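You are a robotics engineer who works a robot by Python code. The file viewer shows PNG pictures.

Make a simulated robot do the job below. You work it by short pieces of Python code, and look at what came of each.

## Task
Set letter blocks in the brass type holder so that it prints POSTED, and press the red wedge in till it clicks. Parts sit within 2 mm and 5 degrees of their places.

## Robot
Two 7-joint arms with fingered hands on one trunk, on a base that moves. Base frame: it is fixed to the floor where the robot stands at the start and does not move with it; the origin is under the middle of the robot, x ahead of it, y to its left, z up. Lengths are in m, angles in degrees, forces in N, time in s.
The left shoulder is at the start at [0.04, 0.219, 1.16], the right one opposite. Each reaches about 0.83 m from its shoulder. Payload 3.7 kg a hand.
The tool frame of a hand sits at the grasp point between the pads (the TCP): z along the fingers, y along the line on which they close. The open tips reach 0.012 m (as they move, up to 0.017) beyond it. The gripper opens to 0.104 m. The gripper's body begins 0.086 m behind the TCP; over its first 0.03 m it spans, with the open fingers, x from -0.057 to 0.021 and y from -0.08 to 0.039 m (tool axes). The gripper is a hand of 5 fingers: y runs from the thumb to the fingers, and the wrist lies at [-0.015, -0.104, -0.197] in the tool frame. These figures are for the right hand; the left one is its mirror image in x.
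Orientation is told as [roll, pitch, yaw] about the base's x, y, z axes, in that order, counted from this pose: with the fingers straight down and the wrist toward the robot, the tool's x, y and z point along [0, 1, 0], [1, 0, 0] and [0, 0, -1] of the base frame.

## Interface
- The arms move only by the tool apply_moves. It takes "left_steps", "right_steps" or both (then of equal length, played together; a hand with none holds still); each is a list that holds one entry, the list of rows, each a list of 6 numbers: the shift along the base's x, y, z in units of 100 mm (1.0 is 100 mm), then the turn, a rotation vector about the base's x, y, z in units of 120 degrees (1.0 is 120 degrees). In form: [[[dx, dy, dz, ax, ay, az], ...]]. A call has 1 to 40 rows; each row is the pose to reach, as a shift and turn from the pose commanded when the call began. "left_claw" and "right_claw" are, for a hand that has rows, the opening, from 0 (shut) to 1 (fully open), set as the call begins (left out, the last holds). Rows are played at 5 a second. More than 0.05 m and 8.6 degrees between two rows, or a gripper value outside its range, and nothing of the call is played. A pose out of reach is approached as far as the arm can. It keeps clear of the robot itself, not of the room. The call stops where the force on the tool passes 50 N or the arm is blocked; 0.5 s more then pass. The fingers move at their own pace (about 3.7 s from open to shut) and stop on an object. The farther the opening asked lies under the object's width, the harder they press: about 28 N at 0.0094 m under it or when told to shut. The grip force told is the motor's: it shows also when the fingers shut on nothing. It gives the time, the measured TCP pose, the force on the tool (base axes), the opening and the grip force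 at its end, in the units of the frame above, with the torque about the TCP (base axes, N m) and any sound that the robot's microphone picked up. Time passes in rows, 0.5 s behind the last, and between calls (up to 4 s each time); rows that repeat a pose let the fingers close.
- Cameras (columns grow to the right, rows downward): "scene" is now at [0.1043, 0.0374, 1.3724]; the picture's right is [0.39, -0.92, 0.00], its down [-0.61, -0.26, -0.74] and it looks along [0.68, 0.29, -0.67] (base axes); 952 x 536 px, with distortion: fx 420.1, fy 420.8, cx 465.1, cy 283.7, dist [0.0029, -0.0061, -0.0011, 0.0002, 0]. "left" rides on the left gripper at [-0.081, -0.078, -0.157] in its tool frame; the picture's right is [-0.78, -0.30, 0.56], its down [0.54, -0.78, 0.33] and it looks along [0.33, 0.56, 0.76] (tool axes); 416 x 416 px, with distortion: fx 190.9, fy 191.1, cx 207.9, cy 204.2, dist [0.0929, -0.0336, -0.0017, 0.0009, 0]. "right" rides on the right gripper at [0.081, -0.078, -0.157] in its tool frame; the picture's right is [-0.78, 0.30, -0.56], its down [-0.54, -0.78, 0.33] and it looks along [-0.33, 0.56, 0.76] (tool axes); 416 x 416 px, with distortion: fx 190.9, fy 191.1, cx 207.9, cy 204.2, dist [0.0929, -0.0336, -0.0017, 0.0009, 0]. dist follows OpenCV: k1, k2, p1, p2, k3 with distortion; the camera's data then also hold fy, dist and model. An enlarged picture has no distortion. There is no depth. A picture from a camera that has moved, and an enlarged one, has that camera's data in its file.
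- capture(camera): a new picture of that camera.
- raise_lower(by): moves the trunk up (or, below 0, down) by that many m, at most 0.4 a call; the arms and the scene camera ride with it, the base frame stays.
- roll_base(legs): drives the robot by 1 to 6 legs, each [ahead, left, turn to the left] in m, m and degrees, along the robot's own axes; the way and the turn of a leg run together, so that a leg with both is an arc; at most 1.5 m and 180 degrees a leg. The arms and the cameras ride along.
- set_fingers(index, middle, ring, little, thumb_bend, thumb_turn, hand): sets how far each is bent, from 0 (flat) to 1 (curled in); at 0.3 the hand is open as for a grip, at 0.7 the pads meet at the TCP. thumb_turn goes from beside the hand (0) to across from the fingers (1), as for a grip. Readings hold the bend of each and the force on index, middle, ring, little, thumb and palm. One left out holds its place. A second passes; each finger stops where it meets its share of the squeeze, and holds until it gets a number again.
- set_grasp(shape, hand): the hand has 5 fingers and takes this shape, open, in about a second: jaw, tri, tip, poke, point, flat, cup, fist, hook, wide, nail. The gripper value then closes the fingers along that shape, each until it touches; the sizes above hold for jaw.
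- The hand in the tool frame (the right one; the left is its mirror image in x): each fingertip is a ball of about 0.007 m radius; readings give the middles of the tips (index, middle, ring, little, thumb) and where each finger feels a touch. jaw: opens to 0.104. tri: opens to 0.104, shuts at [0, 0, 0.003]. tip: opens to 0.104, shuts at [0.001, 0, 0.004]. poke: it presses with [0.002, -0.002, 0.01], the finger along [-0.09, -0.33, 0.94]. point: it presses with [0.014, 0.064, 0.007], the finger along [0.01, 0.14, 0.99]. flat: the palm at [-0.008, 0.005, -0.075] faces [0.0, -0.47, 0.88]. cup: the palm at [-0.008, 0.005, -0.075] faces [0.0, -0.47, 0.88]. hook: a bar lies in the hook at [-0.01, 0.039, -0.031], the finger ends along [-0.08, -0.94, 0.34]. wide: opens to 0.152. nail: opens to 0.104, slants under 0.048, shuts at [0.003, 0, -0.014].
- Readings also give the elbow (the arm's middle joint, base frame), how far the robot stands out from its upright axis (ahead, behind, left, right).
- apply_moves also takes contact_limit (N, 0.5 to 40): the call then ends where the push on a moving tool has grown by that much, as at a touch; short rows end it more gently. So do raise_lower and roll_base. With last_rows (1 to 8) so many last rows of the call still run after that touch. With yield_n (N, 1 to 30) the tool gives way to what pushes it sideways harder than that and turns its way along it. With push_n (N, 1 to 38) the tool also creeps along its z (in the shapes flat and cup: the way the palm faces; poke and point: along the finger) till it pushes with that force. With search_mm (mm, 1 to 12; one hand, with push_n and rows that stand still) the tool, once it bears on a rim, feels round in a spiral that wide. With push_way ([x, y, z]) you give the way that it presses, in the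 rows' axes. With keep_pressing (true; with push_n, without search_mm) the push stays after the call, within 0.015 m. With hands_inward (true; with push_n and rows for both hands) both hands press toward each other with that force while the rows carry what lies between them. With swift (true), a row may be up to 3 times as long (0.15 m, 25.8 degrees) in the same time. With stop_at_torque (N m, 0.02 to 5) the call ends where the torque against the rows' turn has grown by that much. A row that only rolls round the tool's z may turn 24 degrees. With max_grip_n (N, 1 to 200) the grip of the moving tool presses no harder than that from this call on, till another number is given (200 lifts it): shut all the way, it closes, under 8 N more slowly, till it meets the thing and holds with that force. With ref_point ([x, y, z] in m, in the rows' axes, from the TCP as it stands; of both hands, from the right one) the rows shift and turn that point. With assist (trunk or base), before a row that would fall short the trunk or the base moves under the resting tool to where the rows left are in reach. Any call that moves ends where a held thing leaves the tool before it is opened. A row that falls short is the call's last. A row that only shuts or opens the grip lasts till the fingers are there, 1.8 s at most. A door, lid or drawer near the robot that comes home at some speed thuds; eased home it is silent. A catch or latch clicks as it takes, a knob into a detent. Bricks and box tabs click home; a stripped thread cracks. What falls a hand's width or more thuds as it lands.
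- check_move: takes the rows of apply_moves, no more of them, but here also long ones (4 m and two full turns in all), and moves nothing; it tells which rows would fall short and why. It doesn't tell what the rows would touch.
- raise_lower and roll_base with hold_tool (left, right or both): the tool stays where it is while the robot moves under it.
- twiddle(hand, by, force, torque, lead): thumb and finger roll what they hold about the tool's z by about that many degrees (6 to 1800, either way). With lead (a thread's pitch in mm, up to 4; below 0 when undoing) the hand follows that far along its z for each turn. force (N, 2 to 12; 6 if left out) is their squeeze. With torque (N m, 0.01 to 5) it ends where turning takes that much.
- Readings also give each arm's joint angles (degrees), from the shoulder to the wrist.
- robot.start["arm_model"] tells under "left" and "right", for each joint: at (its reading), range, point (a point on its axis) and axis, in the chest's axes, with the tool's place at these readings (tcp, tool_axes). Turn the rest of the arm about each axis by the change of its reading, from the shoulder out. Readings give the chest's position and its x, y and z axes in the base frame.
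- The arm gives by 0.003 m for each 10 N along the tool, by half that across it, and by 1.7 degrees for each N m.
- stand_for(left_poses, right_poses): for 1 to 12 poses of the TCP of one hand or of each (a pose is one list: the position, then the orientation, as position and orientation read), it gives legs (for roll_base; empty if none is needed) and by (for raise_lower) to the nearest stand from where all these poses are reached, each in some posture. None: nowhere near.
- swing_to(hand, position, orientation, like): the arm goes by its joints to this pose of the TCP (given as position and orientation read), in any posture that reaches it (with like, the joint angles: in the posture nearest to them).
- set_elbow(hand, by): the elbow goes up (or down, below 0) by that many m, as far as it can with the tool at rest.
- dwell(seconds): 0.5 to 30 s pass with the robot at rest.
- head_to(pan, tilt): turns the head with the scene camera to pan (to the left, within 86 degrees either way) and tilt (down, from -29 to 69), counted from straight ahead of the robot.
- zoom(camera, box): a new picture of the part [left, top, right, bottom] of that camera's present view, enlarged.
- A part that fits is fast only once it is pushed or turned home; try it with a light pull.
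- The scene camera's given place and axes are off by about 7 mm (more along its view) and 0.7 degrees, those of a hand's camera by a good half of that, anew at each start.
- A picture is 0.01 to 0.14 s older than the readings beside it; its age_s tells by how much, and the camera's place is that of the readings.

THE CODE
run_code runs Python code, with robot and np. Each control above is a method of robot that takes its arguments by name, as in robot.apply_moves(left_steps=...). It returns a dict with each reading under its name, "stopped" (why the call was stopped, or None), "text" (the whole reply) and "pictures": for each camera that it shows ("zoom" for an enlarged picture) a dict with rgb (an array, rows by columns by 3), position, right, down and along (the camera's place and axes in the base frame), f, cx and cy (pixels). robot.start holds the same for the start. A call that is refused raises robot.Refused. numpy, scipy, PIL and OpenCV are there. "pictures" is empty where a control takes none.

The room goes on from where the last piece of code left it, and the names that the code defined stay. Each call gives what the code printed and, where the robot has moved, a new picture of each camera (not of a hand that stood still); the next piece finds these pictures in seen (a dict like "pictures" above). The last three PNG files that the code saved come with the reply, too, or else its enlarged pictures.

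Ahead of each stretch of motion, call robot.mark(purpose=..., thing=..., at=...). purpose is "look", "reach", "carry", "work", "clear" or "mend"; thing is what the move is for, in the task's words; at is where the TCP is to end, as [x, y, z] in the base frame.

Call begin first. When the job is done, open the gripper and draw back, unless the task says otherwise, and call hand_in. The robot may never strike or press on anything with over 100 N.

Request:
begin()

```text
The code runs in /workdir/runs/start0.
clock: 0.0
left_position: [0.3759, 0.3172, 1.2157]
left_orientation: [-0.3, -0.1, 0.1]
left_contact_force: [-0.1, -0.4, 0.2]
left_torque: [-0.02, 0.0, 0.0]
left_width: 0.1036
left_grip_force: 0.1
left_shape: jaw
left_bend: [0.3, 0.3, 0.3, 0.3, 0.3, 0.97]
left_finger forces: [0.0, 0.0, 0.0, 0.0, 0.1, 0.0]
left_fingertips: [[-0.006, 0.0579, 0.003], [0.0105, 0.0584, 0.003], [0.0283, 0.0598, 0.0004], [0.0425, 0.0572, -0.0185], [-0.0004, -0.0596, 0.0016]]
left_joint angles: [3.4, 117.6, 33.6, 115.3, 109.5, -77.8, 38.7]
left_elbow: [0.0469, 0.4958, 1.3179]
right_position: [0.427, 0.0103, 1.1836]
right_orientation: [0.0, 0.1, -0.1]
right_contact_force: [0.0, 0.4, 0.2]
right_torque: [0.01, -0.01, 0.02]
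right_width: 0.1038
right_grip_force: 0.0
right_shape: jaw
right_bend: [0.3, 0.3, 0.3, 0.3, 0.3, 0.97]
right_finger forces: [0.0, 0.0, 0.0, 0.0, 0.0, 0.0]
right_fingertips: [[0.0057, 0.0581, 0.0032], [-0.0109, 0.0595, 0.0039], [-0.0282, 0.0593, 0.0006], [-0.0429, 0.0576, -0.0193], [0.0002, -0.0584, 0.0025]]
right_joint angles: [114.2, 15.7, -73.7, 102.0, -99.8, 104.8, -96.8]
right_elbow: [0.322, -0.2855, 1.2929]
trunk travel left (down, up): [-0.397, 0.075]
robot x, y, heading: [-0.0006, -0.0006, -0.1]
stands out: [0.503, 0.346, 0.575, 0.346]
chest position: [0.0017, 0.0013, 1.1592]
chest axes: [[1.0, 0.0, -0.0013], [0.0, 1.0, -0.0016], [0.0013, 0.0016, 1.0]]
head pan, tilt: [23.1, 41.8]
at 0 s; pictures: scene, right, left
```

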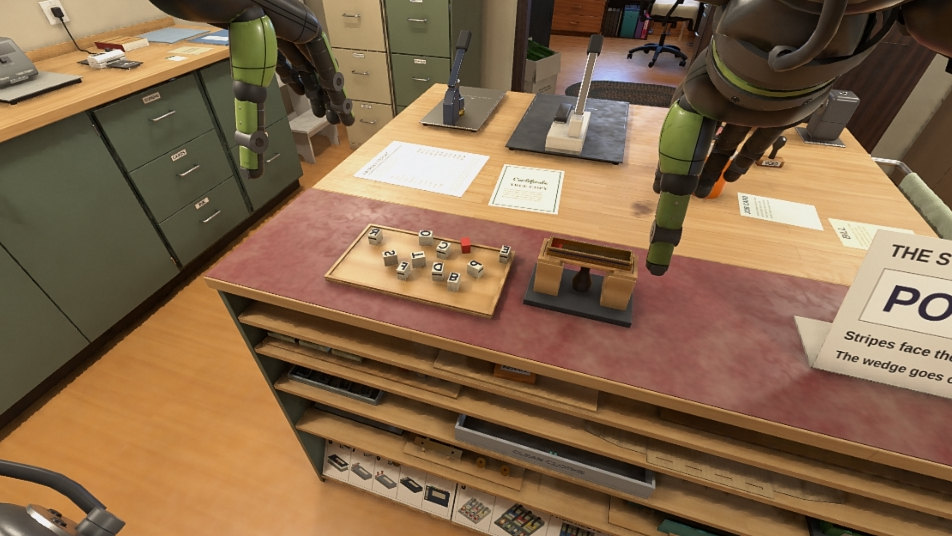

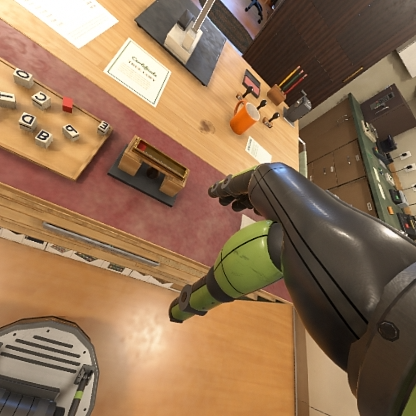

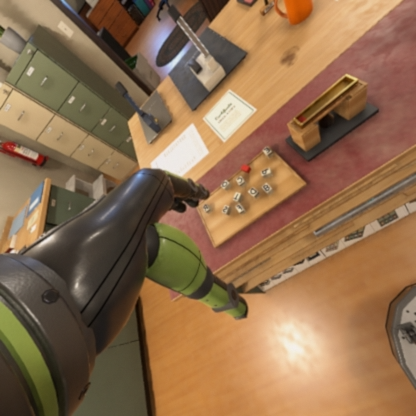

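```python
print(robot.start.keys())
from PIL import Image
import cv2
def save(p,name): Image.fromarray(p['rgb'] if isinstance(p,dict) else p).save(name)
z1=robot.zoom(camera='scene',box=[320,200,530,330])['pictures']['zoom']
z2=robot.zoom(camera='scene',box=[510,220,660,335])['pictures']['zoom']
z3=robot.zoom(camera='scene',box=[740,190,952,420])['pictures']['zoom']
for z in (z1,z2,z3): print({k:(v if k!='rgb' else v.shape) for k,v in z.items()})
save(z1,'a.png');save(z2,'b.png');save(z3,'c.png')
print(robot.start['arm_model'])
```

```text
dict_keys(['stopped', 'text', 'clock', 'left_position', 'left_orientation', 'left_contact_force', 'left_torque', 'left_width', 'left_grip_force', 'left_shape', 'left_bend', 'left_finger forces', 'left_fingertips', 'left_joint angles', 'left_elbow', 'right_position', 'right_orientation', 'right_contact_force', 'right_torque', 'right_width', 'right_grip_force', 'right_shape', 'right_bend', 'right_finger forces', 'right_fingertips', 'right_joint angles', 'right_elbow', 'trunk travel left (down, up)', 'robot x, y, heading', 'stands out', 'chest position', 'chest axes', 'head pan, tilt', 'pictures', 'arm_model'])
{'position': array([0.1043, 0.0374, 1.3724]), 'right': array([ 3.923e-01, -9.199e-01,  9.000e-04]), 'down': array([-0.6142, -0.2627, -0.7441]), 'along': array([ 0.6847,  0.2913, -0.668 ]), 'f': 1736.7, 'cx': 641.6, 'cy': 345.2, 'age_s': 0.031, 'rgb': (537, 952, 3)}
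{'position': array([0.1043, 0.0374, 1.3724]), 'right': array([ 3.923e-01, -9.199e-01,  9.000e-04]), 'down': array([-0.6142, -0.2627, -0.7441]), 'along': array([ 0.6847,  0.2913, -0.668 ]), 'f': 1963.6, 'cx': -84.3, 'cy': 296.9, 'age_s': 0.031, 'rgb': (537, 952, 3)}
{'position': array([0.1043, 0.0374, 1.3724]), 'right': array([ 3.923e-01, -9.199e-01,  9.000e-04]), 'down': array([-0.6142, -0.2627, -0.7441]), 'along': array([ 0.6847,  0.2913, -0.668 ]), 'f': 973.5, 'cx': -232.4, 'cy': 216.7, 'age_s': 0.031, 'rgb': (537, 952, 3)}
{'left': {'at': [3.44, 117.55, 33.61, 115.26, 109.46, -77.82, 38.69], 'range': [[-66.0, 170.0], [-23.0, 147.0], [-147.0, 147.0], [2.0, 144.0], [-164.0, 164.0], [-115.0, 115.0], [-172.0, 172.0]], 'point': [[0.0385, 0.1488, 0.0009], [0.0385, 0.2173, 0.001], [0.0358, 0.3016, 0.045], [0.0456, 0.4932, 0.1587], [0.1209, 0.4498, 0.1989], [0.2676, 0.3283, 0.2569], [0.3008, 0.3284, 0.213]], 'axis': [[0.0, -1.0, -0.0016], [0.9981, -0.0001, 0.0612], [0.0283, -0.8859, -0.4631], [0.5977, 0.3863, -0.7025], [-0.7366, 0.6104, -0.2911], [-0.4974, -0.7807, -0.3783], [-0.6033, -0.0021, 0.7975]], 'slides': [False, False, False, False, False, False, False], 'tcp': [0.3724, 0.3137, 0.0598], 'tool_axes': [[-0.0014, 1.0, 0.0015], [1.0, 0.0014, 0.0018], [0.0018, 0.0015, -1.0]]}, 'right': {'at': [114.17, 15.72, -73.72, 101.96, -99.79, 104.75, -96.77], 'range': [[-66.0, 170.0], [-23.0, 147.0], [-147.0, 147.0], [2.0, 144.0], [-164.0, 164.0], [-115.0, 115.0], [-172.0, 172.0]], 'point': [[0.0385, -0.1524, 0.0004], [0.0385, -0.2209, 0.0003], [0.1221, -0.2468, 0.0379], [0.3194, -0.2886, 0.1328], [0.3312, -0.2002, 0.1677], [0.3188, -0.0091, 0.2223], [0.3519, -0.009, 0.1784]], 'axis': [[0.0, -1.0, -0.0016], [0.4107, 0.0014, -0.9118], [0.8777, -0.2715, 0.3949], [-0.4634, -0.2711, 0.8436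], [-0.0625, 0.9597, 0.2741], [-0.7922, 0.1194, -0.5985], [0.6029, 0.0017, -0.7978]], 'slides': [False, False, False, False, False, False, False], 'tcp': [0.4235, 0.0063, 0.0253], 'tool_axes': [[0.0001, 1.0, 0.0022], [1.0, -0.0001, 0.0014], [0.0014, 0.0022, -1.0]]}}
at 0 s; pictures: a.png, b.png, c.png
```

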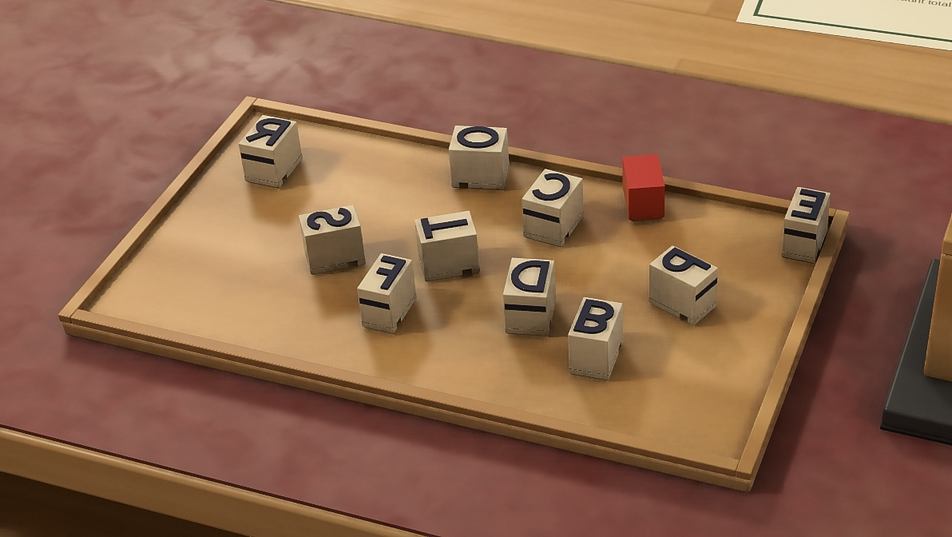

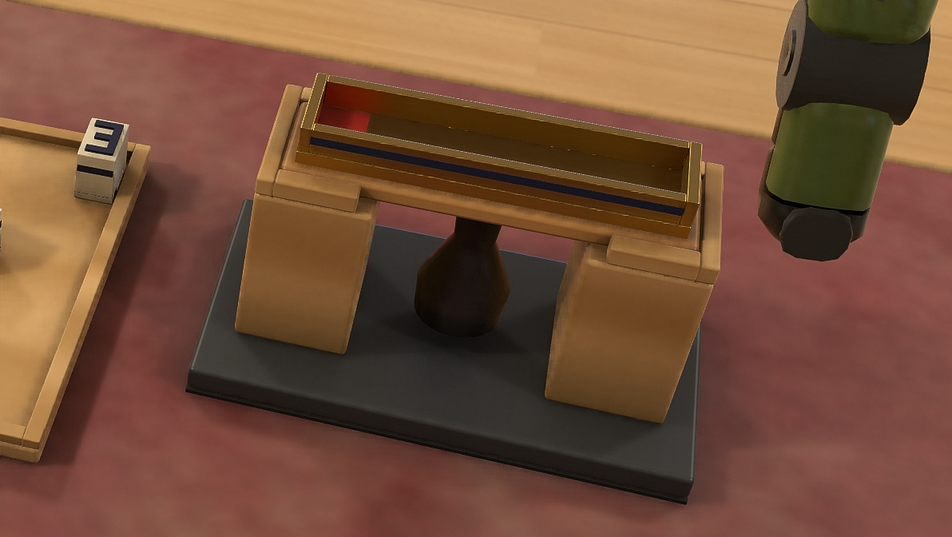

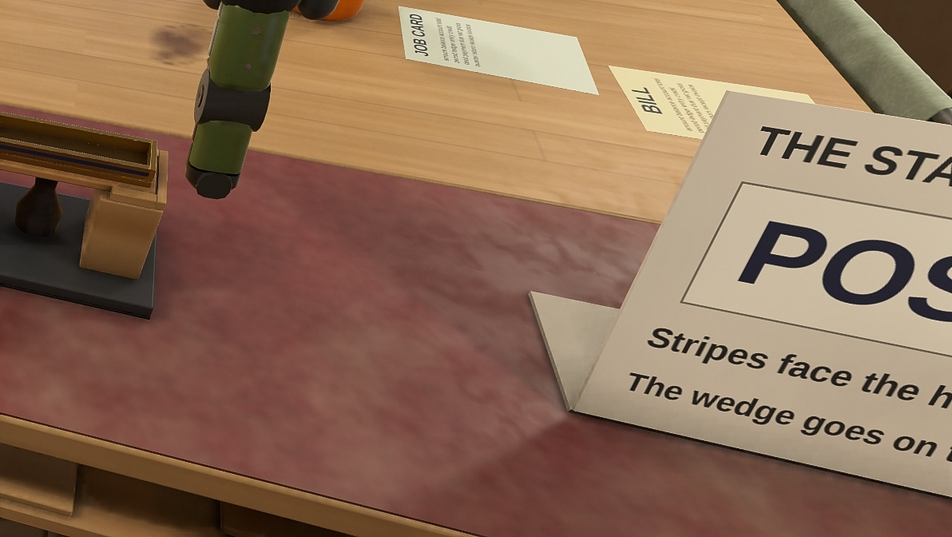

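```python
V0={'scene':robot.capture(camera='scene')['pictures']['scene'],'tray':z1,'holder':z2,
 'left':robot.capture(camera='left')['pictures']['left'],'right':robot.capture(camera='right')['pictures']['right']}
V0['t1']=robot.zoom(camera='scene',box=[360,215,520,305])['pictures']['zoom']
V0['r_tray']=robot.zoom(camera='right',box=[0,55,125,180])['pictures']['zoom']
V0['r_hold']=robot.zoom(camera='right',box=[100,120,200,220])['pictures']['zoom']
V0['l_tray']=robot.zoom(camera='left',box=[190,135,310,255])['pictures']['zoom']
V0['l_hold']=robot.zoom(camera='left',box=[280,65,385,170])['pictures']['zoom']
robot.mark(purpose='look',thing='the sign beside the type holder',at=[0.427,0.0103,1.1836])
r=robot.head_to(pan=0,tilt=41.8)
print(r['text'])
z=robot.zoom(camera='scene',box=[540,130,900,380])['pictures']['zoom']
save(z,'a.png');save(V0['r_tray'],'b.png');save(V0['r_hold'],'c.png')
```

```text
clock: 1.3
left_position: [0.3757, 0.3168, 1.2154]
left_orientation: [-0.3, 0.0, 0.1]
left_contact_force: [0.6, -0.6, -1.0]
left_torque: [0.01, 0.0, 0.0]
left_width: 0.1036
left_grip_force: 0.0
left_shape: jaw
left_bend: [0.3, 0.3, 0.3, 0.3, 0.3, 0.97]
left_finger forces: [0.0, 0.0, 0.0, 0.1, 0.0, 0.0]
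left_fingertips: [[-0.006, 0.0579, 0.003], [0.0105, 0.0584, 0.003], [0.0283, 0.0598, 0.0004], [0.0425, 0.0572, -0.0185], [-0.0004, -0.0596, 0.0016]]
left_joint angles: [3.4, 117.6, 33.6, 115.3, 109.5, -77.8, 38.8]
left_elbow: [0.0469, 0.4958, 1.3179]
right_position: [0.4268, 0.0098, 1.1836]
right_orientation: [-0.1, 0.1, -0.1]
right_contact_force: [-0.4, -0.4, -0.1]
right_torque: [0.01, -0.01, 0.02]
right_width: 0.1038
right_grip_force: 0.1
right_shape: jaw
right_bend: [0.3, 0.3, 0.3, 0.3, 0.3, 0.97]
right_finger forces: [0.1, 0.0, 0.0, 0.0, 0.0, 0.0]
right_fingertips: [[0.0057, 0.0581, 0.0032], [-0.0109, 0.0595, 0.0039], [-0.0282, 0.0593, 0.0006], [-0.0429, 0.0576, -0.0193], [0.0002, -0.0584, 0.0025]]
right_joint angles: [114.2, 15.8, -73.7, 102.0, -99.7, 104.8, -96.8]
right_elbow: [0.322, -0.2855, 1.2929]
trunk travel left (down, up): [-0.397, 0.075]
robot x, y, heading: [-0.0006, -0.0006, -0.1]
stands out: [0.502, 0.346, 0.575, 0.347]
chest position: [0.0016, 0.0013, 1.1592]
chest axes: [[1.0, 0.0, -0.0012], [0.0, 1.0, -0.0016], [0.0012, 0.0016, 1.0]]
head pan, tilt: [-0.1, 41.8]
at 1 s; pictures: scene, a.png, b.png, c.png
```

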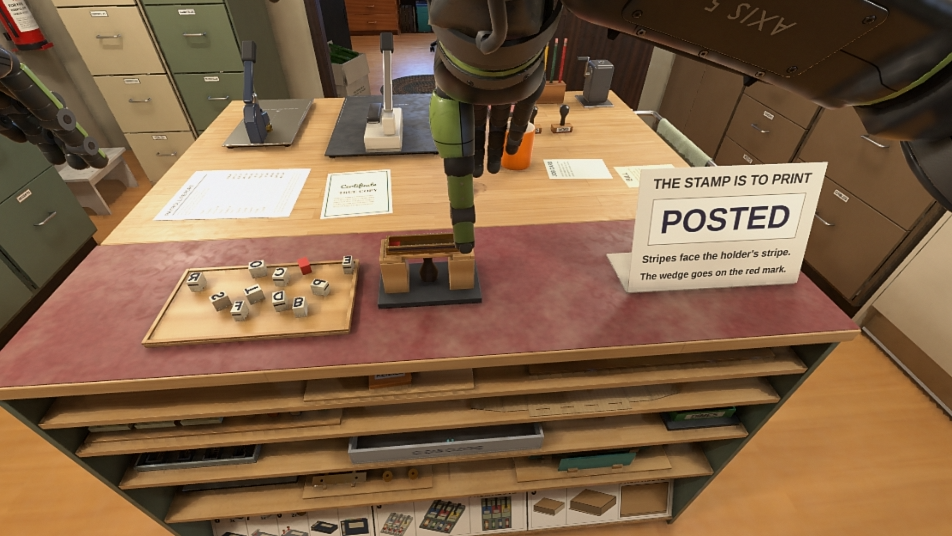

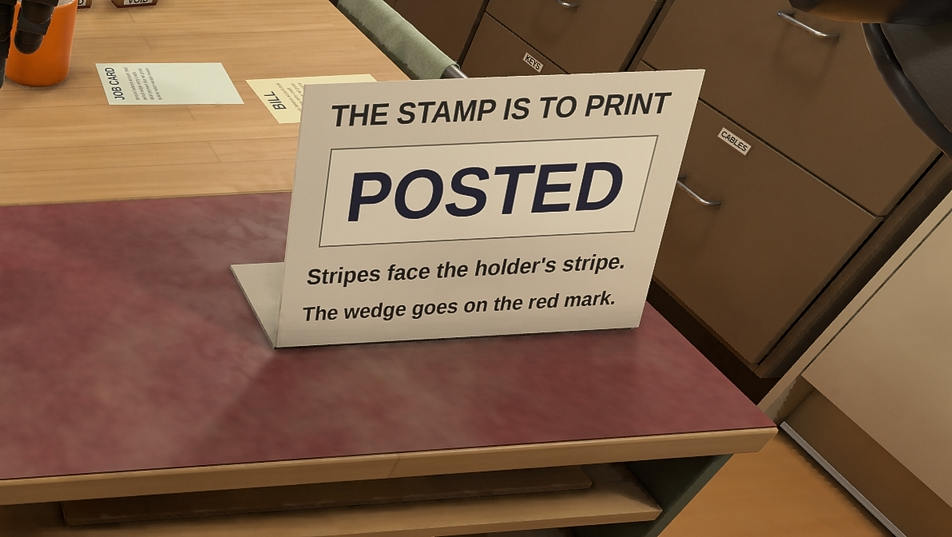

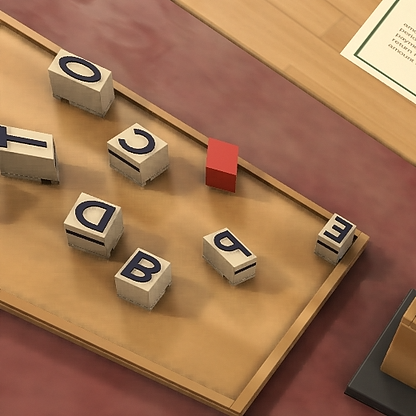

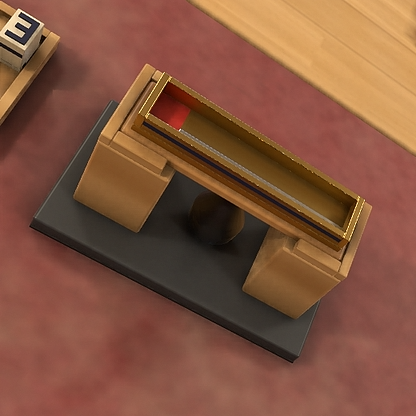

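```python
V1={'scene':robot.capture(camera='scene')['pictures']['scene']}
V1['tray']=robot.zoom(camera='scene',box=[200,240,370,336])['pictures']['zoom']
V1['holder']=robot.zoom(camera='scene',box=[350,220,510,315])['pictures']['zoom']
for k,z in list(V1.items())+list(V0.items()): print(k,{k:(v if k!='rgb' else v.shape) for k,v in z.items()})
save(V1['tray'],'a.png');save(V1['holder'],'b.png');save(V0['t1'],'c.png')
```

```text
scene {'position': array([0.1115, 0.002 , 1.3724]), 'right': array([-0.0012, -1.    ,  0.0016]), 'down': array([-6.676e-01, -4.000e-04, -7.445e-01]), 'along': array([ 0.7445, -0.0019, -0.6676]), 'f': 420.1, 'cx': 465.1, 'cy': 283.7, 'fy': 420.8, 'dist': array([ 0.0029, -0.0061, -0.0011,  0.0002,  0.    ]), 'model': 'radial', 'age_s': 0.031, 'rgb': (536, 952, 3)}
tray {'position': array([0.1115, 0.002 , 1.3724]), 'right': array([-0.0012, -1.    ,  0.0016]), 'down': array([-6.676e-01, -4.000e-04, -7.445e-01]), 'along': array([ 0.7445, -0.0019, -0.6676]), 'f': 2349.7, 'cx': 1483.6, 'cy': 243.6, 'age_s': 0.031, 'rgb': (537, 952, 3)}
holder {'position': array([0.1115, 0.002 , 1.3724]), 'right': array([-0.0012, -1.    ,  0.0016]), 'down': array([-6.676e-01, -4.000e-04, -7.445e-01]), 'along': array([ 0.7445, -0.0019, -0.6676]), 'f': 2377.3, 'cx': 674.4, 'cy': 359.5, 'age_s': 0.031, 'rgb': (537, 952, 3)}
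scene {'position': array([0.1043, 0.0374, 1.3724]), 'right': array([ 3.923e-01, -9.199e-01,  9.000e-04]), 'down': array([-0.6142, -0.2627, -0.7441]), 'along': array([ 0.6847,  0.2913, -0.668 ]), 'f': 420.1, 'cx': 465.1, 'cy': 283.7, 'fy': 420.8, 'dist': array([ 0.0029, -0.0061, -0.0011,  0.0002,  0.    ]), 'model': 'radial', 'age_s': 0.031, 'rgb': (536, 952, 3)}
tray {'position': array([0.1043, 0.0374, 1.3724]), 'right': array([ 3.923e-01, -9.199e-01,  9.000e-04]), 'down': array([-0.6142, -0.2627, -0.7441]), 'along': array([ 0.6847,  0.2913, -0.668 ]), 'f': 1736.7, 'cx': 641.6, 'cy': 345.2, 'age_s': 0.031, 'rgb': (537, 952, 3)}
holder {'position': array([0.1043, 0.0374, 1.3724]), 'right': array([ 3.923e-01, -9.199e-01,  9.000e-04]), 'down': array([-0.6142, -0.2627, -0.7441]), 'along': array([ 0.6847,  0.2913, -0.668 ]), 'f': 1963.6, 'cx': -84.3, 'cy': 296.9, 'age_s': 0.031, 'rgb': (537, 952, 3)}
left {'position': array([0.2968, 0.2379, 1.3729]), 'right': array([-0.2962, -0.7781, -0.554 ]), 'down': array([-0.7779,  0.533 , -0.3327]), 'along': array([ 0.5542,  0.3324, -0.7631]), 'f': 190.9, 'cx': 207.9, 'cy': 204.2, 'fy': 191.1, 'dist': array([ 0.0929, -0.0336, -0.0017,  0.0009,  0.    ]), 'model': 'radial', 'age_s': 0.048, 'rgb': (416, 416, 3)}
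right {'position': array([0.349 , 0.0905, 1.3404]), 'right': array([ 0.2965, -0.7751,  0.558 ]), 'down': array([-0.7776, -0.5351, -0.3301]), 'along': array([ 0.5545, -0.336 , -0.7614]), 'f': 190.9, 'cx': 207.9, 'cy': 204.2, 'fy': 191.1, 'dist': array([ 0.0929, -0.0336, -0.0017,  0.0009,  0.    ]), 'model': 'radial', 'age_s': 0.036, 'rgb': (416, 416, 3)}
t1 {'position': array([0.1043, 0.0374, 1.3724]), 'right': array([ 3.923e-01, -9.199e-01,  9.000e-04]), 'down': array([-0.6142, -0.2627, -0.7441]), 'along': array([ 0.6847,  0.2913, -0.668 ]), 'f': 2499.4, 'cx': 625.4, 'cy': 408.8, 'age_s': 0.031, 'rgb': (537, 952, 3)}
r_tray {'position': array([0.349 , 0.0905, 1.3404]), 'right': array([ 0.2965, -0.7751,  0.558 ]), 'down': array([-0.7776, -0.5351, -0.3301]), 'along': array([ 0.5545, -0.336 , -0.7614]), 'f': 667.1, 'cx': 689.1, 'cy': 494.5, 'age_s': 0.036, 'rgb': (416, 416, 3)}
r_hold {'position': array([0.349 , 0.0905, 1.3404]), 'right': array([ 0.2965, -0.7751,  0.558 ]), 'down': array([-0.7776, -0.5351, -0.3301]), 'along': array([ 0.5545, -0.336 , -0.7614]), 'f': 807.3, 'cx': 447.1, 'cy': 349.2, 'age_s': 0.036, 'rgb': (416, 416, 3)}
l_tray {'position': array([0.2968, 0.2379, 1.3729]), 'right': array([-0.2962, -0.7781, -0.554 ]), 'down': array([-0.7779,  0.533 , -0.3327]), 'along': array([ 0.5542,  0.3324, -0.7631]), 'f': 669.4, 'cx': 64.5, 'cy': 238.9, 'age_s': 0.048, 'rgb': (416, 416, 3)}
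l_hold {'position': array([0.2968, 0.2379, 1.3729]), 'right': array([-0.2962, -0.7781, -0.554 ]), 'down': array([-0.7779,  0.533 , -0.3327]), 'along': array([ 0.5542,  0.3324, -0.7631]), 'f': 790.6, 'cx': -281.8, 'cy': 548.9, 'age_s': 0.048, 'rgb': (416, 416, 3)}
at 1 s; pictures: a.png, b.png, c.png
```

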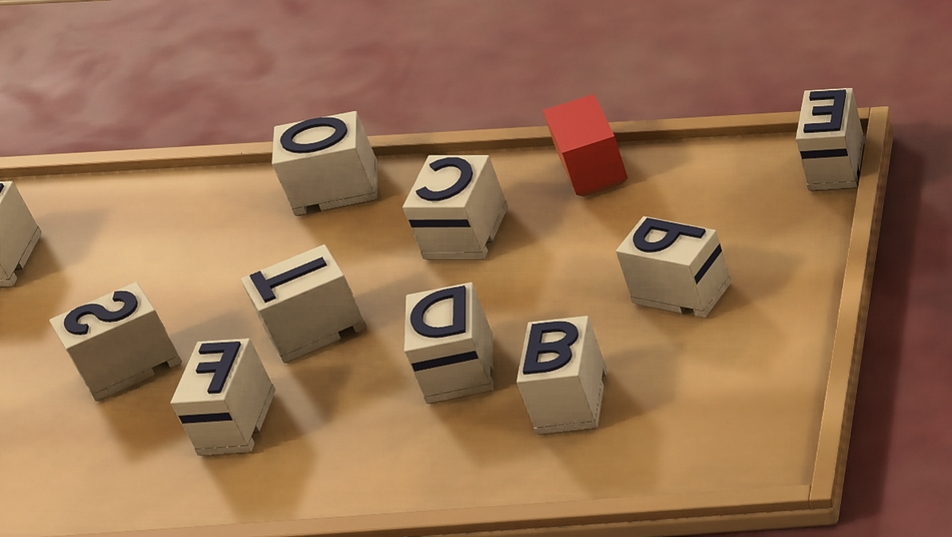

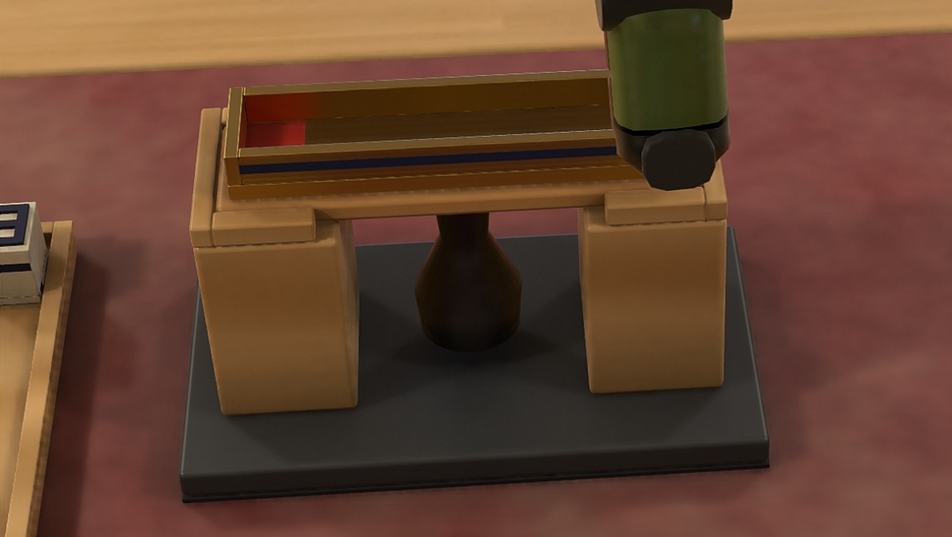

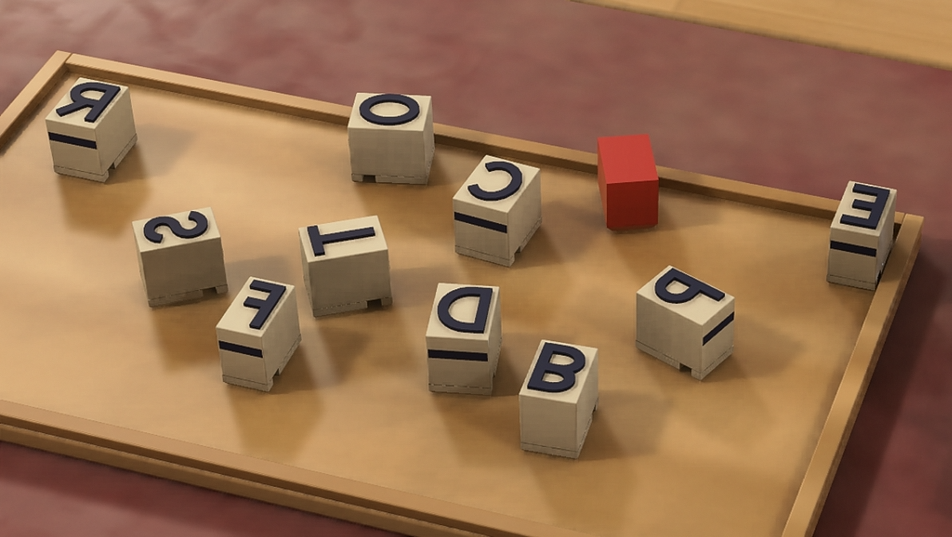

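```python
def ray(c,uv):
    u,v=uv
    if 'dist' in c:
        K=np.array([[c['f'],0,c['cx']],[0,c.get('fy',c['f']),c['cy']],[0,0,1]])
        x,y=cv2.undistortPoints(np.array([[[u,v]]],float),K,np.array(c['dist'],float))[0,0]
    else: x,y=(u-c['cx'])/c['f'],(v-c['cy'])/c['f']
    d=x*np.array(c['right'])+y*np.array(c['down'])+np.array(c['along'])
    return np.array(c['position']),d/np.linalg.norm(d)
def proj(c,P):
    P=np.atleast_2d(P)-np.array(c['position'])
    X=np.stack([P@c['right'],P@c['down'],P@c['along']],1)
    x,y=X[:,0]/X[:,2],X[:,1]/X[:,2]
    if 'dist' in c:
        k1,k2,p1,p2,k3=c['dist'];r2=x*x+y*y;s=1+k1*r2+k2*r2**2+k3*r2**3
        x,y=x*s+2*p1*x*y+p2*(r2+2*x*x),y*s+p1*(r2+2*y*y)+2*p2*x*y
    return np.stack([c['f']*x+c['cx'],c.get('fy',c['f'])*y+c['cy']],1)
def onz(c,uv,z):
    o,d=ray(c,uv);return o+d*(z-o[2])/d[2]
def tri(obs):
    A=np.zeros((3,3));b=np.zeros(3)
    for c,uv in obs:
        o,d=ray(c,uv);M=np.eye(3)-np.outer(d,d);A+=M;b+=M@o
    P=np.linalg.solve(A,b)
    return P,[float(np.linalg.norm(np.cross(P-ray(c,uv)[0],ray(c,uv)[1]))*1000) for c,uv in obs]
def crop(c,box,s,step=20,pts=None,lines=None):
    im=c['rgb'] if isinstance(c,dict) else c
    x0,y0,x1,y1=box
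    M=np.array([[s,0,-x0*s],[0,s,-y0*s]],float)
    o=cv2.warpAffine(np.ascontiguousarray(im),M,(int((x1-x0)*s),int((y1-y0)*s)),flags=cv2.INTER_CUBIC)
    if step:
      for x in range(-(-x0//step)*step,x1,step):
        cv2.line(o,(int((x-x0)*s),0),(int((x-x0)*s),8),(0,255,255),1);cv2.putText(o,str(x),(int((x-x0)*s)+2,20),0,0.4,(0,255,255),1)
      for y in range(-(-y0//step)*step,y1,step):
        cv2.line(o,(0,int((y-y0)*s)),(8,int((y-y0)*s)),(0,255,255),1);cv2.putText(o,str(y),(10,int((y-y0)*s)+4),0,0.4,(0,255,255),1)
    if pts is not None:
        for p in pts: cv2.circle(o,(int(round((p[0]-x0)*s)),int(round((p[1]-y0)*s))),2,(0,255,0),-1)
    if lines is not None:
        for a,b in lines: cv2.line(o,(int(round((a[0]-x0)*s*16)),int(round((a[1]-y0)*s*16))),(int(round((b[0]-x0)*s*16)),int(round((b[1]-y0)*s*16))),(0,255,0),1,cv2.LINE_AA,4)
    return o
np.set_printoptions(precision=4,suppress=True,linewidth=160)
V1['r_a']=robot.zoom(camera='right',box=[48,85,118,155])['pictures']['zoom']
V1['r_b']=robot.zoom(camera='right',box=[0,65,70,135])['pictures']['zoom']
V1['r_h']=robot.zoom(camera='right',box=[122,122,192,192])['pictures']['zoom']
V1['l_a']=robot.zoom(camera='left',box=[213,143,288,218])['pictures']['zoom']
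V1['l_h']=robot.zoom(camera='left',box=[286,64,371,149])['pictures']['zoom']
save(np.hstack([crop(V1['r_a'],(0,0,416,416),2,40),crop(V1['r_b'],(0,0,416,416),2,40)]),'a.png')
save(np.hstack([crop(V1['r_h'],(0,0,416,416),2,40),crop(V1['l_h'],(0,0,416,416),2,40)]),'b.png')
save(crop(V1['l_a'],(0,0,416,416),2,40),'c.png')
```

```text
at 1 s; pictures: a.png, b.png, c.png
```

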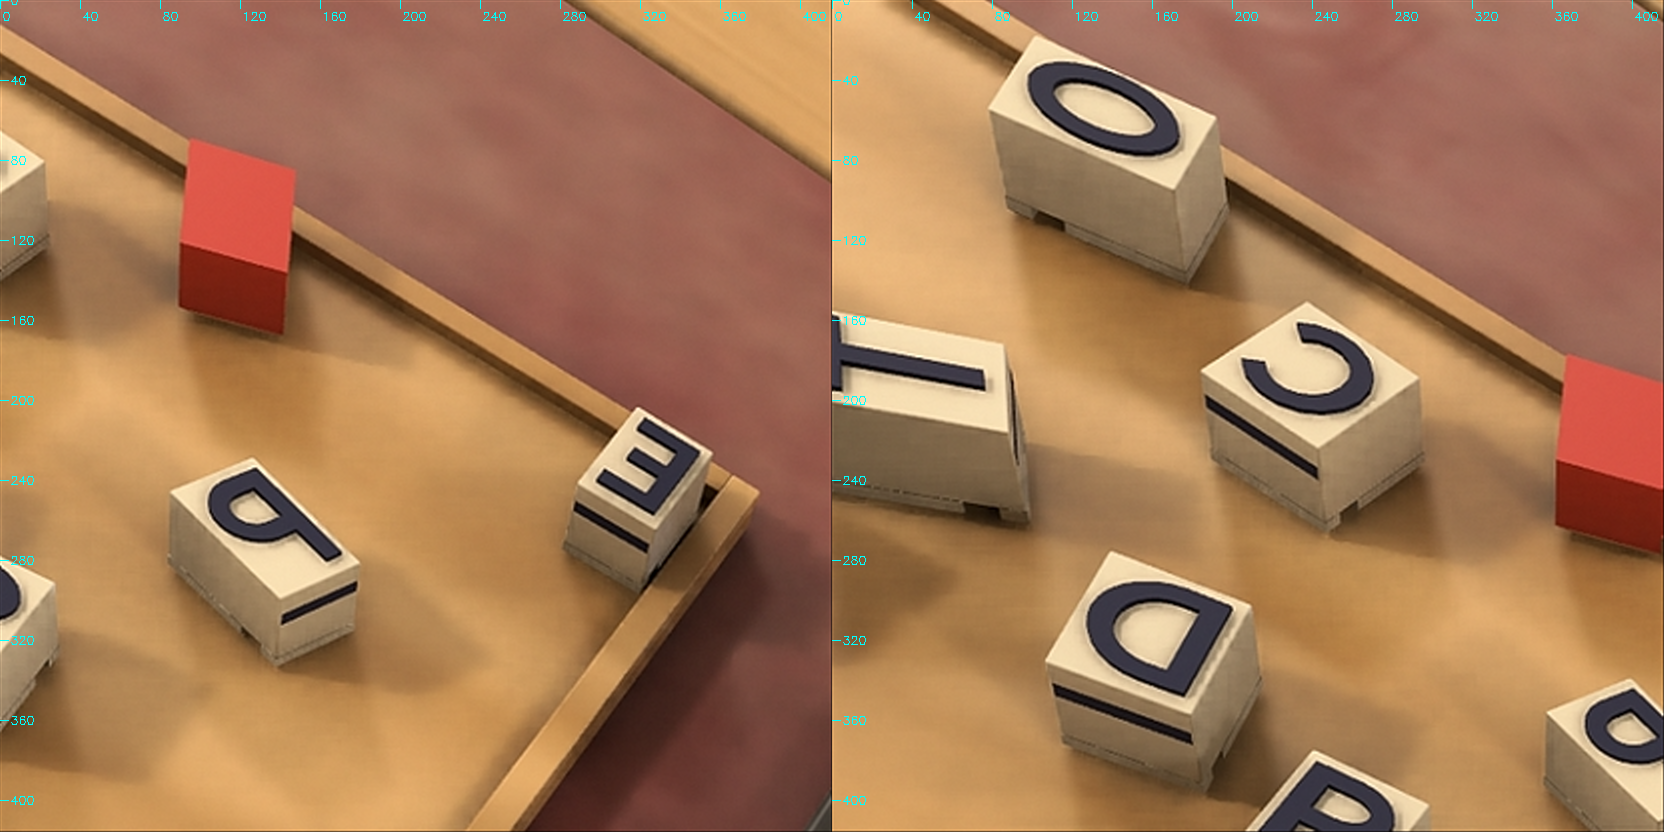

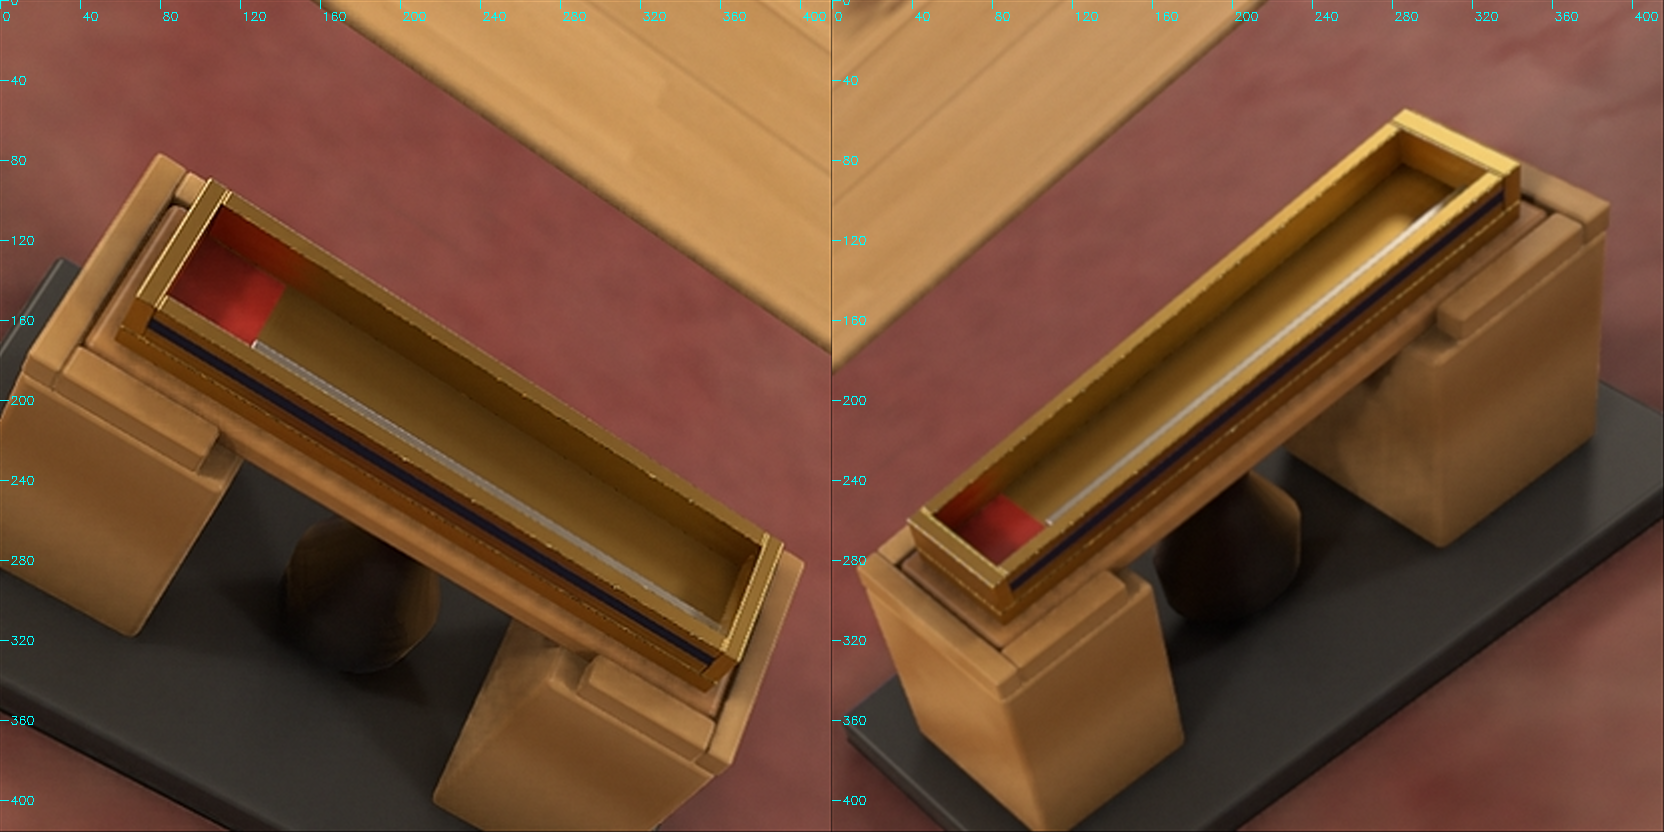

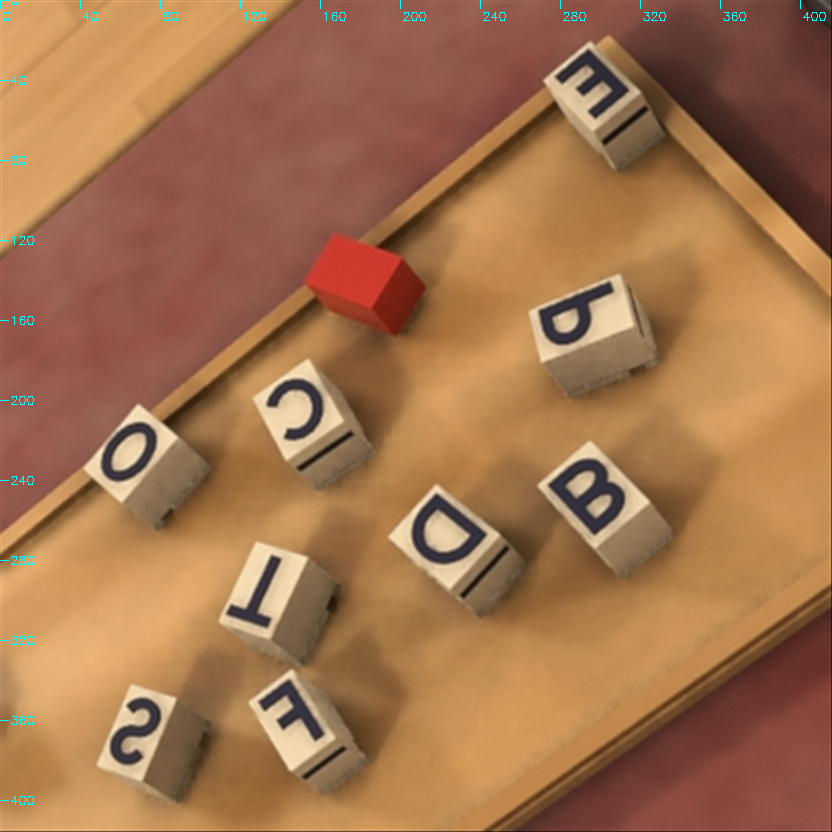

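```python
from scipy.spatial.transform import Rotation as Rot
from scipy.optimize import least_squares
OBS=[] # (camname, pic, pointname, uv, sigma_px)
def add(cn,c,name,pts,off=(0,0),s=1,sig=1.0):
    for k,p in pts.items(): OBS.append((cn,c,name+k,((p[0]-off[0])/s,(p[1]-off[1])/s),sig))
def q(a,b,c,d): return {k:v for k,v in zip(['FL','FR','BR','BL'],[a,b,c,d]) if v}
c=V1['tray']
add('scene',c,'E',q((796,138),(845,136),(852,88),(804,89)))
add('scene',c,'P',q((690,266),(716,231),(643,216),(616,251)))
add('scene',c,'D',q((405,350),(473,337),(472,282),(406,294)))
add('scene',c,'O',q((274,123),(272,163),(356,149),(357,111)))
add('scene',c,'T',q((341,274),(325,245),(242,277),(256,309)))
add('scene',c,'S',q((154,309),(136,282),(50,317),(66,347)))
add('scene',c,'W',q((561,150),(613,136),(595,95),(544,107)))
c=V0['t1']
add('scene',c,'E',q((831,227),(880,231),(897,182),(848,180)))
add('scene',c,'P',q((703,323),(735,294),(671,265),(637,292)))
add('scene',c,'D',q((426,335),(489,340),(499,286),(437,283)))
add('scene',c,'O',q((355,92),(348,127),(426,130),(431,95)))
add('scene',c,'T',q((387,249),(377,215),(298,226),(304,261)))
add('scene',c,'S',q((219,237),(210,207),(132,220),(138,251)))
add('scene',c,'W',q((606,182),(658,179),(649,135),(597,137)))
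c=V1['r_a']
add('right',c,'W',q((180,240),(288,272),(296,170),(190,138)),s=2)
add('right',c,'E',q((577,484),(655,529),(713,453),(637,406)),s=2)
add('right',c,'P',q((279,598),(360,563),(253,458),(170,492)),s=2)
c=V1['r_b']
add('right',c,'O',q((1036,36),(988,109),(1174,190),(1216,117)),off=(832,0),s=2)
add('right',c,'D',q((1045,662),(1190,714),(1251,605),(1111,551)),off=(832,0),s=2)
add('right',c,'T',q((1008,432),(1003,344),None,None),off=(832,0),s=2)
c=V1['l_a']
add('left',c,'E',q((596,130),(643,91),(591,42),(544,81)),s=2)
add('left',c,'P',q((636,323),(621,274),(529,312),(542,361)),s=2)
add('left',c,'D',q((450,588),(498,537),(437,484),(389,537)),s=2)
add('left',c,'O',q((84,468),(118,502),(173,437),(138,404)),s=2)
add('left',c,'T',q((307,554),(258,542),(219,622),(270,634)),s=2)
add('left',c,'S',q((174,694),(132,684),(97,764),(140,775)),s=2)
add('left',c,'W',q((372,309),(402,257),(334,233),(305,284)),s=2)
add('scene',V0['holder'],'H',q((301,124),(699,205),(703,143),(317,73)),sig=1.5)
add('scene',V1['holder'],'H',q((223,156),None,None,(229,88)),sig=1.5)
add('right',V1['r_h'],'H',q((135,297),(739,660),(783,543),(209,179)),s=2,sig=1.5)
add('left',V1['l_h'],'H',q((999,588),(1520,166),(1405,109),(907,519)),off=(832,0),s=2,sig=1.5)
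CN=['scene','left','right']
CAL={k:np.zeros(6) for k in CN}
def fix(c,e):
    if isinstance(e,str): e=CAL[e]
    R=np.stack([c['right'],c['down'],c['along']],1)
    U,_,Vt=np.linalg.svd(R);R=U@Vt
    R2=R@Rot.from_rotvec(e[3:]).as_matrix()
    d=dict(c);d['position']=np.array(c['position'])+R@e[:3];d['right'],d['down'],d['along']=R2.T
    return d
PRI={'scene':np.array([.004,.004,.006]+[np.radians(.45)]*3),'left':np.array([.0025,.0025,.0035]+[np.radians(.28)]*3)};PRI['right']=PRI['left']
names=sorted({o[2] for o in OBS})
P0={n:tri([(o[1],o[3]) for o in OBS if o[2]==n]) for n in names}
def res(x):
    r=[x[6*i:6*i+6]/PRI[k] for i,k in enumerate(CN)]
    cache={}
    for cn,c,n,uv,s in OBS:
        i=CN.index(cn);j=names.index(n)
        if id(c) not in cache: cache[id(c)]=fix(c,x[6*i:6*i+6])
        r.append((proj(cache[id(c)],x[18+3*j:21+3*j])[0]-uv)/s)
    return np.concatenate(r)
S=least_squares(res,np.r_[np.zeros(18),np.concatenate([P0[n][0] for n in names])],x_scale=0.001)
print(np.sqrt(np.mean(S.fun[18:]**2)),S.fun[:18])
cov=np.linalg.inv(S.jac.T@S.jac);sd=np.sqrt(np.diag(cov))
PT={n:S.x[18+3*j:21+3*j] for j,n in enumerate(names)}
for i,k in enumerate(CN): CAL[k]=S.x[6*i:6*i+6]
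for j,n in enumerate(names): print(n,PT[n],P0[n][0],np.round(P0[n][1],1),sd[18+3*j:21+3*j])
for b in 'POSTEDWH':
    FL,FR,BR,BL=[PT[b+k] for k in ['FL','FR','BR','BL']]
    d=(BL+BR-FL-FR)/2;w=(FL+BL-FR-BR)/2
    print(b,(FL+FR+BR+BL)/4,'depth',round(np.linalg.norm(d)*1000,1),'w',round(np.linalg.norm(w)*1000,1),'yaw',round(np.degrees(np.arctan2(d[1],d[0])),1),round(np.degrees(np.arctan2(-w[0],w[1])),1))
```

```text
0.7926214813135732 [-1.1322  0.7781  0.1667 -0.1241 -0.7799 -0.2953 -1.2131 -0.319  -1.2188  0.1925 -1.3641 -1.3612  0.7982  1.3686  1.8876  0.103   0.9168  1.0547]
DBL [0.5939 0.3144 0.9141] [0.5812 0.3039 0.9317] [7.4 5.8 9.  5.6] [0.0042 0.0027 0.0039]
DBR [0.5992 0.2974 0.9143] [0.587  0.2879 0.9309] [7.4 6.2 9.3 5.7] [0.0042 0.0026 0.0039]
DFL [0.5712 0.3068 0.9145] [0.5601 0.2972 0.9311] [7.3 6.1 9.1 5.5] [0.004  0.0026 0.0039]
DFR [0.5772 0.2904 0.9137] [0.5665 0.2817 0.9293] [7.6 6.5 9.4 6.1] [0.004  0.0025 0.0039]
EBL [0.6865 0.2218 0.9152] [0.6742 0.2155 0.9283] [ 7.9  6.5 10.1  6.7] [0.0049 0.0024 0.0039]
EBR [0.6866 0.2067 0.9171] [0.6753 0.201  0.9291] [ 7.9  7.3 10.   7. ] [0.0049 0.0023 0.0039]
EFL [0.6624 0.2188 0.9154] [0.6511 0.2126 0.9283] [ 7.6  6.6 10.2  6.2] [0.0047 0.0023 0.0039]
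EFR [0.6635 0.2041 0.9165] [0.653  0.1986 0.9284] [ 7.7  7.  10.2  6.5] [0.0047 0.0022 0.0039]
HBL [0.6541 0.1337 0.982 ] [0.6481 0.1304 0.9885] [ 6.7  7.1 10.   6.6] [0.0045 0.002  0.0035]
HBR [0.6653 0.0091 0.9821] [0.6588 0.0097 0.9874] [9.1 7.6 5.8] [0.0048 0.002  0.0037]
HFL [0.6201 0.1304 0.9842] [0.6144 0.1273 0.9908] [6.9 7.3 9.8 7.3] [0.0042 0.0019 0.0035]
HFR [0.6341 0.0061 0.9809] [0.6286 0.0067 0.9857] [8.7 7.4 5.9] [0.0045 0.0019 0.0037]
OBL [0.6764 0.3582 0.9147] [0.6573 0.3437 0.9355] [7.8 6.2 9.4 6. ] [0.005  0.0032 0.004 ]
OBR [0.6599 0.3527 0.9134] [0.6429 0.3394 0.933 ] [7.5 7.1 9.5 6.1] [0.0048 0.0031 0.004 ]
OFL [0.6682 0.3802 0.9156] [0.6481 0.364  0.9376] [7.7 5.5 8.7 5.9] [0.0049 0.0033 0.004 ]
OFR [0.6518 0.375  0.9139] [0.6339 0.36   0.9349] [7.5 6.2 9.  5.8] [0.0048 0.0033 0.004 ]
PBL [0.6127 0.2601 0.9142] [0.6016 0.2525 0.9288] [7.4 6.5 9.6 5.8] [0.0043 0.0024 0.0039]
PBR [0.6277 0.2561 0.9144] [0.6162 0.2486 0.9288] [7.3 6.9 9.7 6.3] [0.0044 0.0024 0.0039]
PFL [0.606  0.2369 0.915 ] [0.596  0.2304 0.9285] [7.5 6.6 9.9 5.7] [0.0042 0.0023 0.0038]
PFR [0.6211 0.2331 0.9151] [0.6107 0.2267 0.9284] [7.5 6.7 9.7 6.2] [0.0043 0.0023 0.0039]
SBL [0.573  0.4017 0.9136] [0.5665 0.3884 0.925 ] [3.1 2.9 5.6] [0.0042 0.0034 0.0041]
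SBR [0.5832 0.4103 0.9152] [0.5759 0.3965 0.9269] [3.5 3.4 6.7] [0.0043 0.0035 0.0041]
SFL [0.5889 0.3841 0.9131] [0.5826 0.3716 0.9237] [3.1 3.2 6.1] [0.0043 0.0033 0.0041]
SFR [0.5984 0.3927 0.9147] [0.5913 0.3797 0.9257] [3.4 3.6 6.7] [0.0044 0.0034 0.0041]
TBL [0.5864 0.3536 0.9155] [0.5809 0.3422 0.9252] [3.2 3.  5.9] [0.0042 0.003  0.004 ]
TBR [0.6003 0.3636 0.9148] [0.5935 0.3518 0.9252] [3.9 3.8 7.4] [0.0044 0.0031 0.004 ]
TFL [0.6021 0.3352 0.9144] [0.5883 0.3233 0.9331] [6.8 5.9 8.9 4.9] [0.0043 0.0029 0.0039]
TFR [0.6149 0.3453 0.9144] [0.5998 0.3324 0.9339] [7.5 6.  9.2 5.7] [0.0044 0.003  0.0039]
WBL [0.6787 0.3014 0.9136] [0.6624 0.291  0.9313] [8.3 6.2 9.7 6.8] [0.0049 0.0028 0.004 ]
WBR [0.6884 0.2885 0.9115] [0.6724 0.2787 0.9286] [ 7.8  6.7 10.1  6.2] [0.005  0.0027 0.004 ]
WFL [0.6582 0.2896 0.9138] [0.6434 0.2799 0.9306] [7.7 6.4 9.6 6.5] [0.0047 0.0027 0.0039]
WFR [0.667  0.2763 0.9126] [0.6527 0.2673 0.9287] [7.4 6.5 9.7 6.1] [0.0048 0.0026 0.004 ]
P [0.6169 0.2465 0.9147] depth 24.0 w 15.6 yaw 74.0 75.4
O [0.6641 0.3665 0.9144] depth 23.6 w 17.3 yaw -69.8 -72.0
S [0.5859 0.3972 0.9141] depth 23.4 w 13.2 yaw 131.5 131.1
T [0.6009 0.3494 0.9148] depth 23.8 w 16.7 yaw 129.5 126.9
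E [0.6747 0.2128 0.916 ] depth 23.8 w 15.0 yaw 6.8 2.3
D [0.5854 0.3023 0.9142] depth 23.6 w 17.7 yaw 18.2 18.6
W [0.6731 0.2889 0.9129] depth 24.2 w 16.1 yaw 29.9 35.2
H [0.6434 0.0698 0.9823] depth 32.8 w 125.1 yaw 5.6 5.8
at 1 s; pictures: none, as the robot has not moved
```

```python
def height(c,top,uv):
    o,d=ray(c,uv);t=((top-o)[:2]@d[:2])/(d[:2]@d[:2]);p=o+t*d;return top[2]-p[2],(p-top)[:2]
cs=fix(V1['tray'],'scene')
print('D',height(cs,PT['DFL'],(426,403)),height(cs,PT['DFR'],(492,390)))
print('O',height(cs,PT['OFR'],(294,214)),height(cs,PT['OBR'],(375,200)))
print('W',height(cs,PT['WFL'],(580,195)),height(cs,PT['WFR'],(626,183)))
cs=fix(V1['scene'],'scene')
for uv in [(0,389),(476,358),(859,330)]: print('edge',onz(cs,uv,0.885))
for uv in [(143,342),(351,329),(358,259),(185,269)]: print('tray',onz(cs,uv,0.897))
for uv in [(627,292),(797,283),(606,253)]: print('sign',onz(cs,uv,0.885))
AM=robot.start['arm_model']
R0=np.array([[0,1,0],[1,0,0],[0,0,-1.]]).T
def Rof(o): return Rot.from_euler('xyz',o,degrees=True).as_matrix()@R0
def fk(h,qq):
    m=AM[h];R=np.eye(3);t=np.zeros(3);pts=[]
    for a,p,ax,v in zip(m['at'],m['point'],m['axis'],qq):
        p=np.array(p);pts.append(R@p+t);ax=np.array(ax)/np.linalg.norm(ax)
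        Rj=Rot.from_rotvec(ax*np.radians(v-a)).as_matrix()
        t=R@(p-Rj@p)+t;R=R@Rj
    return R@np.array(m['tcp'])+t,R@np.array(m['tool_axes']).T,np.array(pts)
BL={}
for b in 'POSTEDWH':
    FL,FR,BR,B_=[PT[b+k] for k in ['FL','FR','BR','BL']]
    d=(B_+BR-FL-FR)/2
    BL[b]=((FL+FR+BR+B_)/4,np.degrees(np.arctan2(d[1],d[0])))
poses={b:[*map(float,BL[b][0]),0,0,float(BL[b][1])] for b in BL}
for h in ['left','right']:
    for b in BL:
        r=robot.stand_for(**{h+'_poses':[poses[b]]});print(h,b,r['text'].replace('\n',' | '))
    r=robot.stand_for(**{h+'_poses':list(poses.values())});print(h,'ALL',r['text'].replace('\n',' | '))
```

```text
D (np.float64(0.02064268213581333), array([-0.0002,  0.0003])) (np.float64(0.020587362619971628), array([-0.0002,  0.0003]))
O (np.float64(0.02017184688903484), array([-0.0001,  0.0002])) (np.float64(0.020652320488662723), array([-0.0004,  0.0007]))
W (np.float64(0.01797452210872763), array([ 0.0005, -0.0009])) (np.float64(0.01863675436291201), array([-0.0004,  0.0008]))
edge [0.432  0.6399 0.885 ]
edge [ 0.4893 -0.0069  0.885 ]
edge [ 0.5445 -0.5963  0.885 ]
tray [0.5063 0.479  0.897 ]
tray [0.5335 0.1805 0.897 ]
tray [0.7015 0.2026 0.897 ]
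tray [0.6719 0.5003 0.897 ]
sign [ 0.6293 -0.2636  0.885 ]
sign [ 0.6527 -0.5632  0.885 ]
sign [ 0.7362 -0.2543  0.885 ]
left P legs: [[0.075, 0.0, 0.0]] | by: 0.0
left O legs: [[0.15, 0.075, 0.0]] | by: 0.0
left S legs: [[0.15, 0.0, 0.0]] | by: 0.0
left T legs: [[0.15, 0.0, 0.0]] | by: 0.0
left E legs: [[0.075, 0.0, 0.0]] | by: 0.0
left D legs: [] | by: 0.0
left W legs: [[0.075, 0.0, 0.0]] | by: 0.0
left H legs: [[0.075, 0.0, 0.0]] | by: 0.0
left ALL legs: [[0.225, 0.0, 0.0]] | by: 0.0
right P legs: [[0.15, 0.15, 0.0]] | by: 0.0
right O legs: [[0.15, 0.45, 0.0]] | by: 0.0
right S legs: [[0.15, 0.3, 0.0], [0.0, 0.0, 15.0]] | by: 0.0
right T legs: [[0.15, 0.15, 0.0], [0.0, 0.0, 30.0]] | by: 0.0
right E legs: [[0.15, 0.15, 0.0]] | by: 0.0
right D legs: [[0.15, 0.15, 0.0]] | by: 0.0
right W legs: [[0.15, 0.225, 0.0]] | by: 0.0
right H legs: [[0.075, 0.075, 0.0]] | by: 0.0
right ALL legs: [[0.15, 0.45, 0.0]] | by: 0.0
at 1 s; pictures: scene
```

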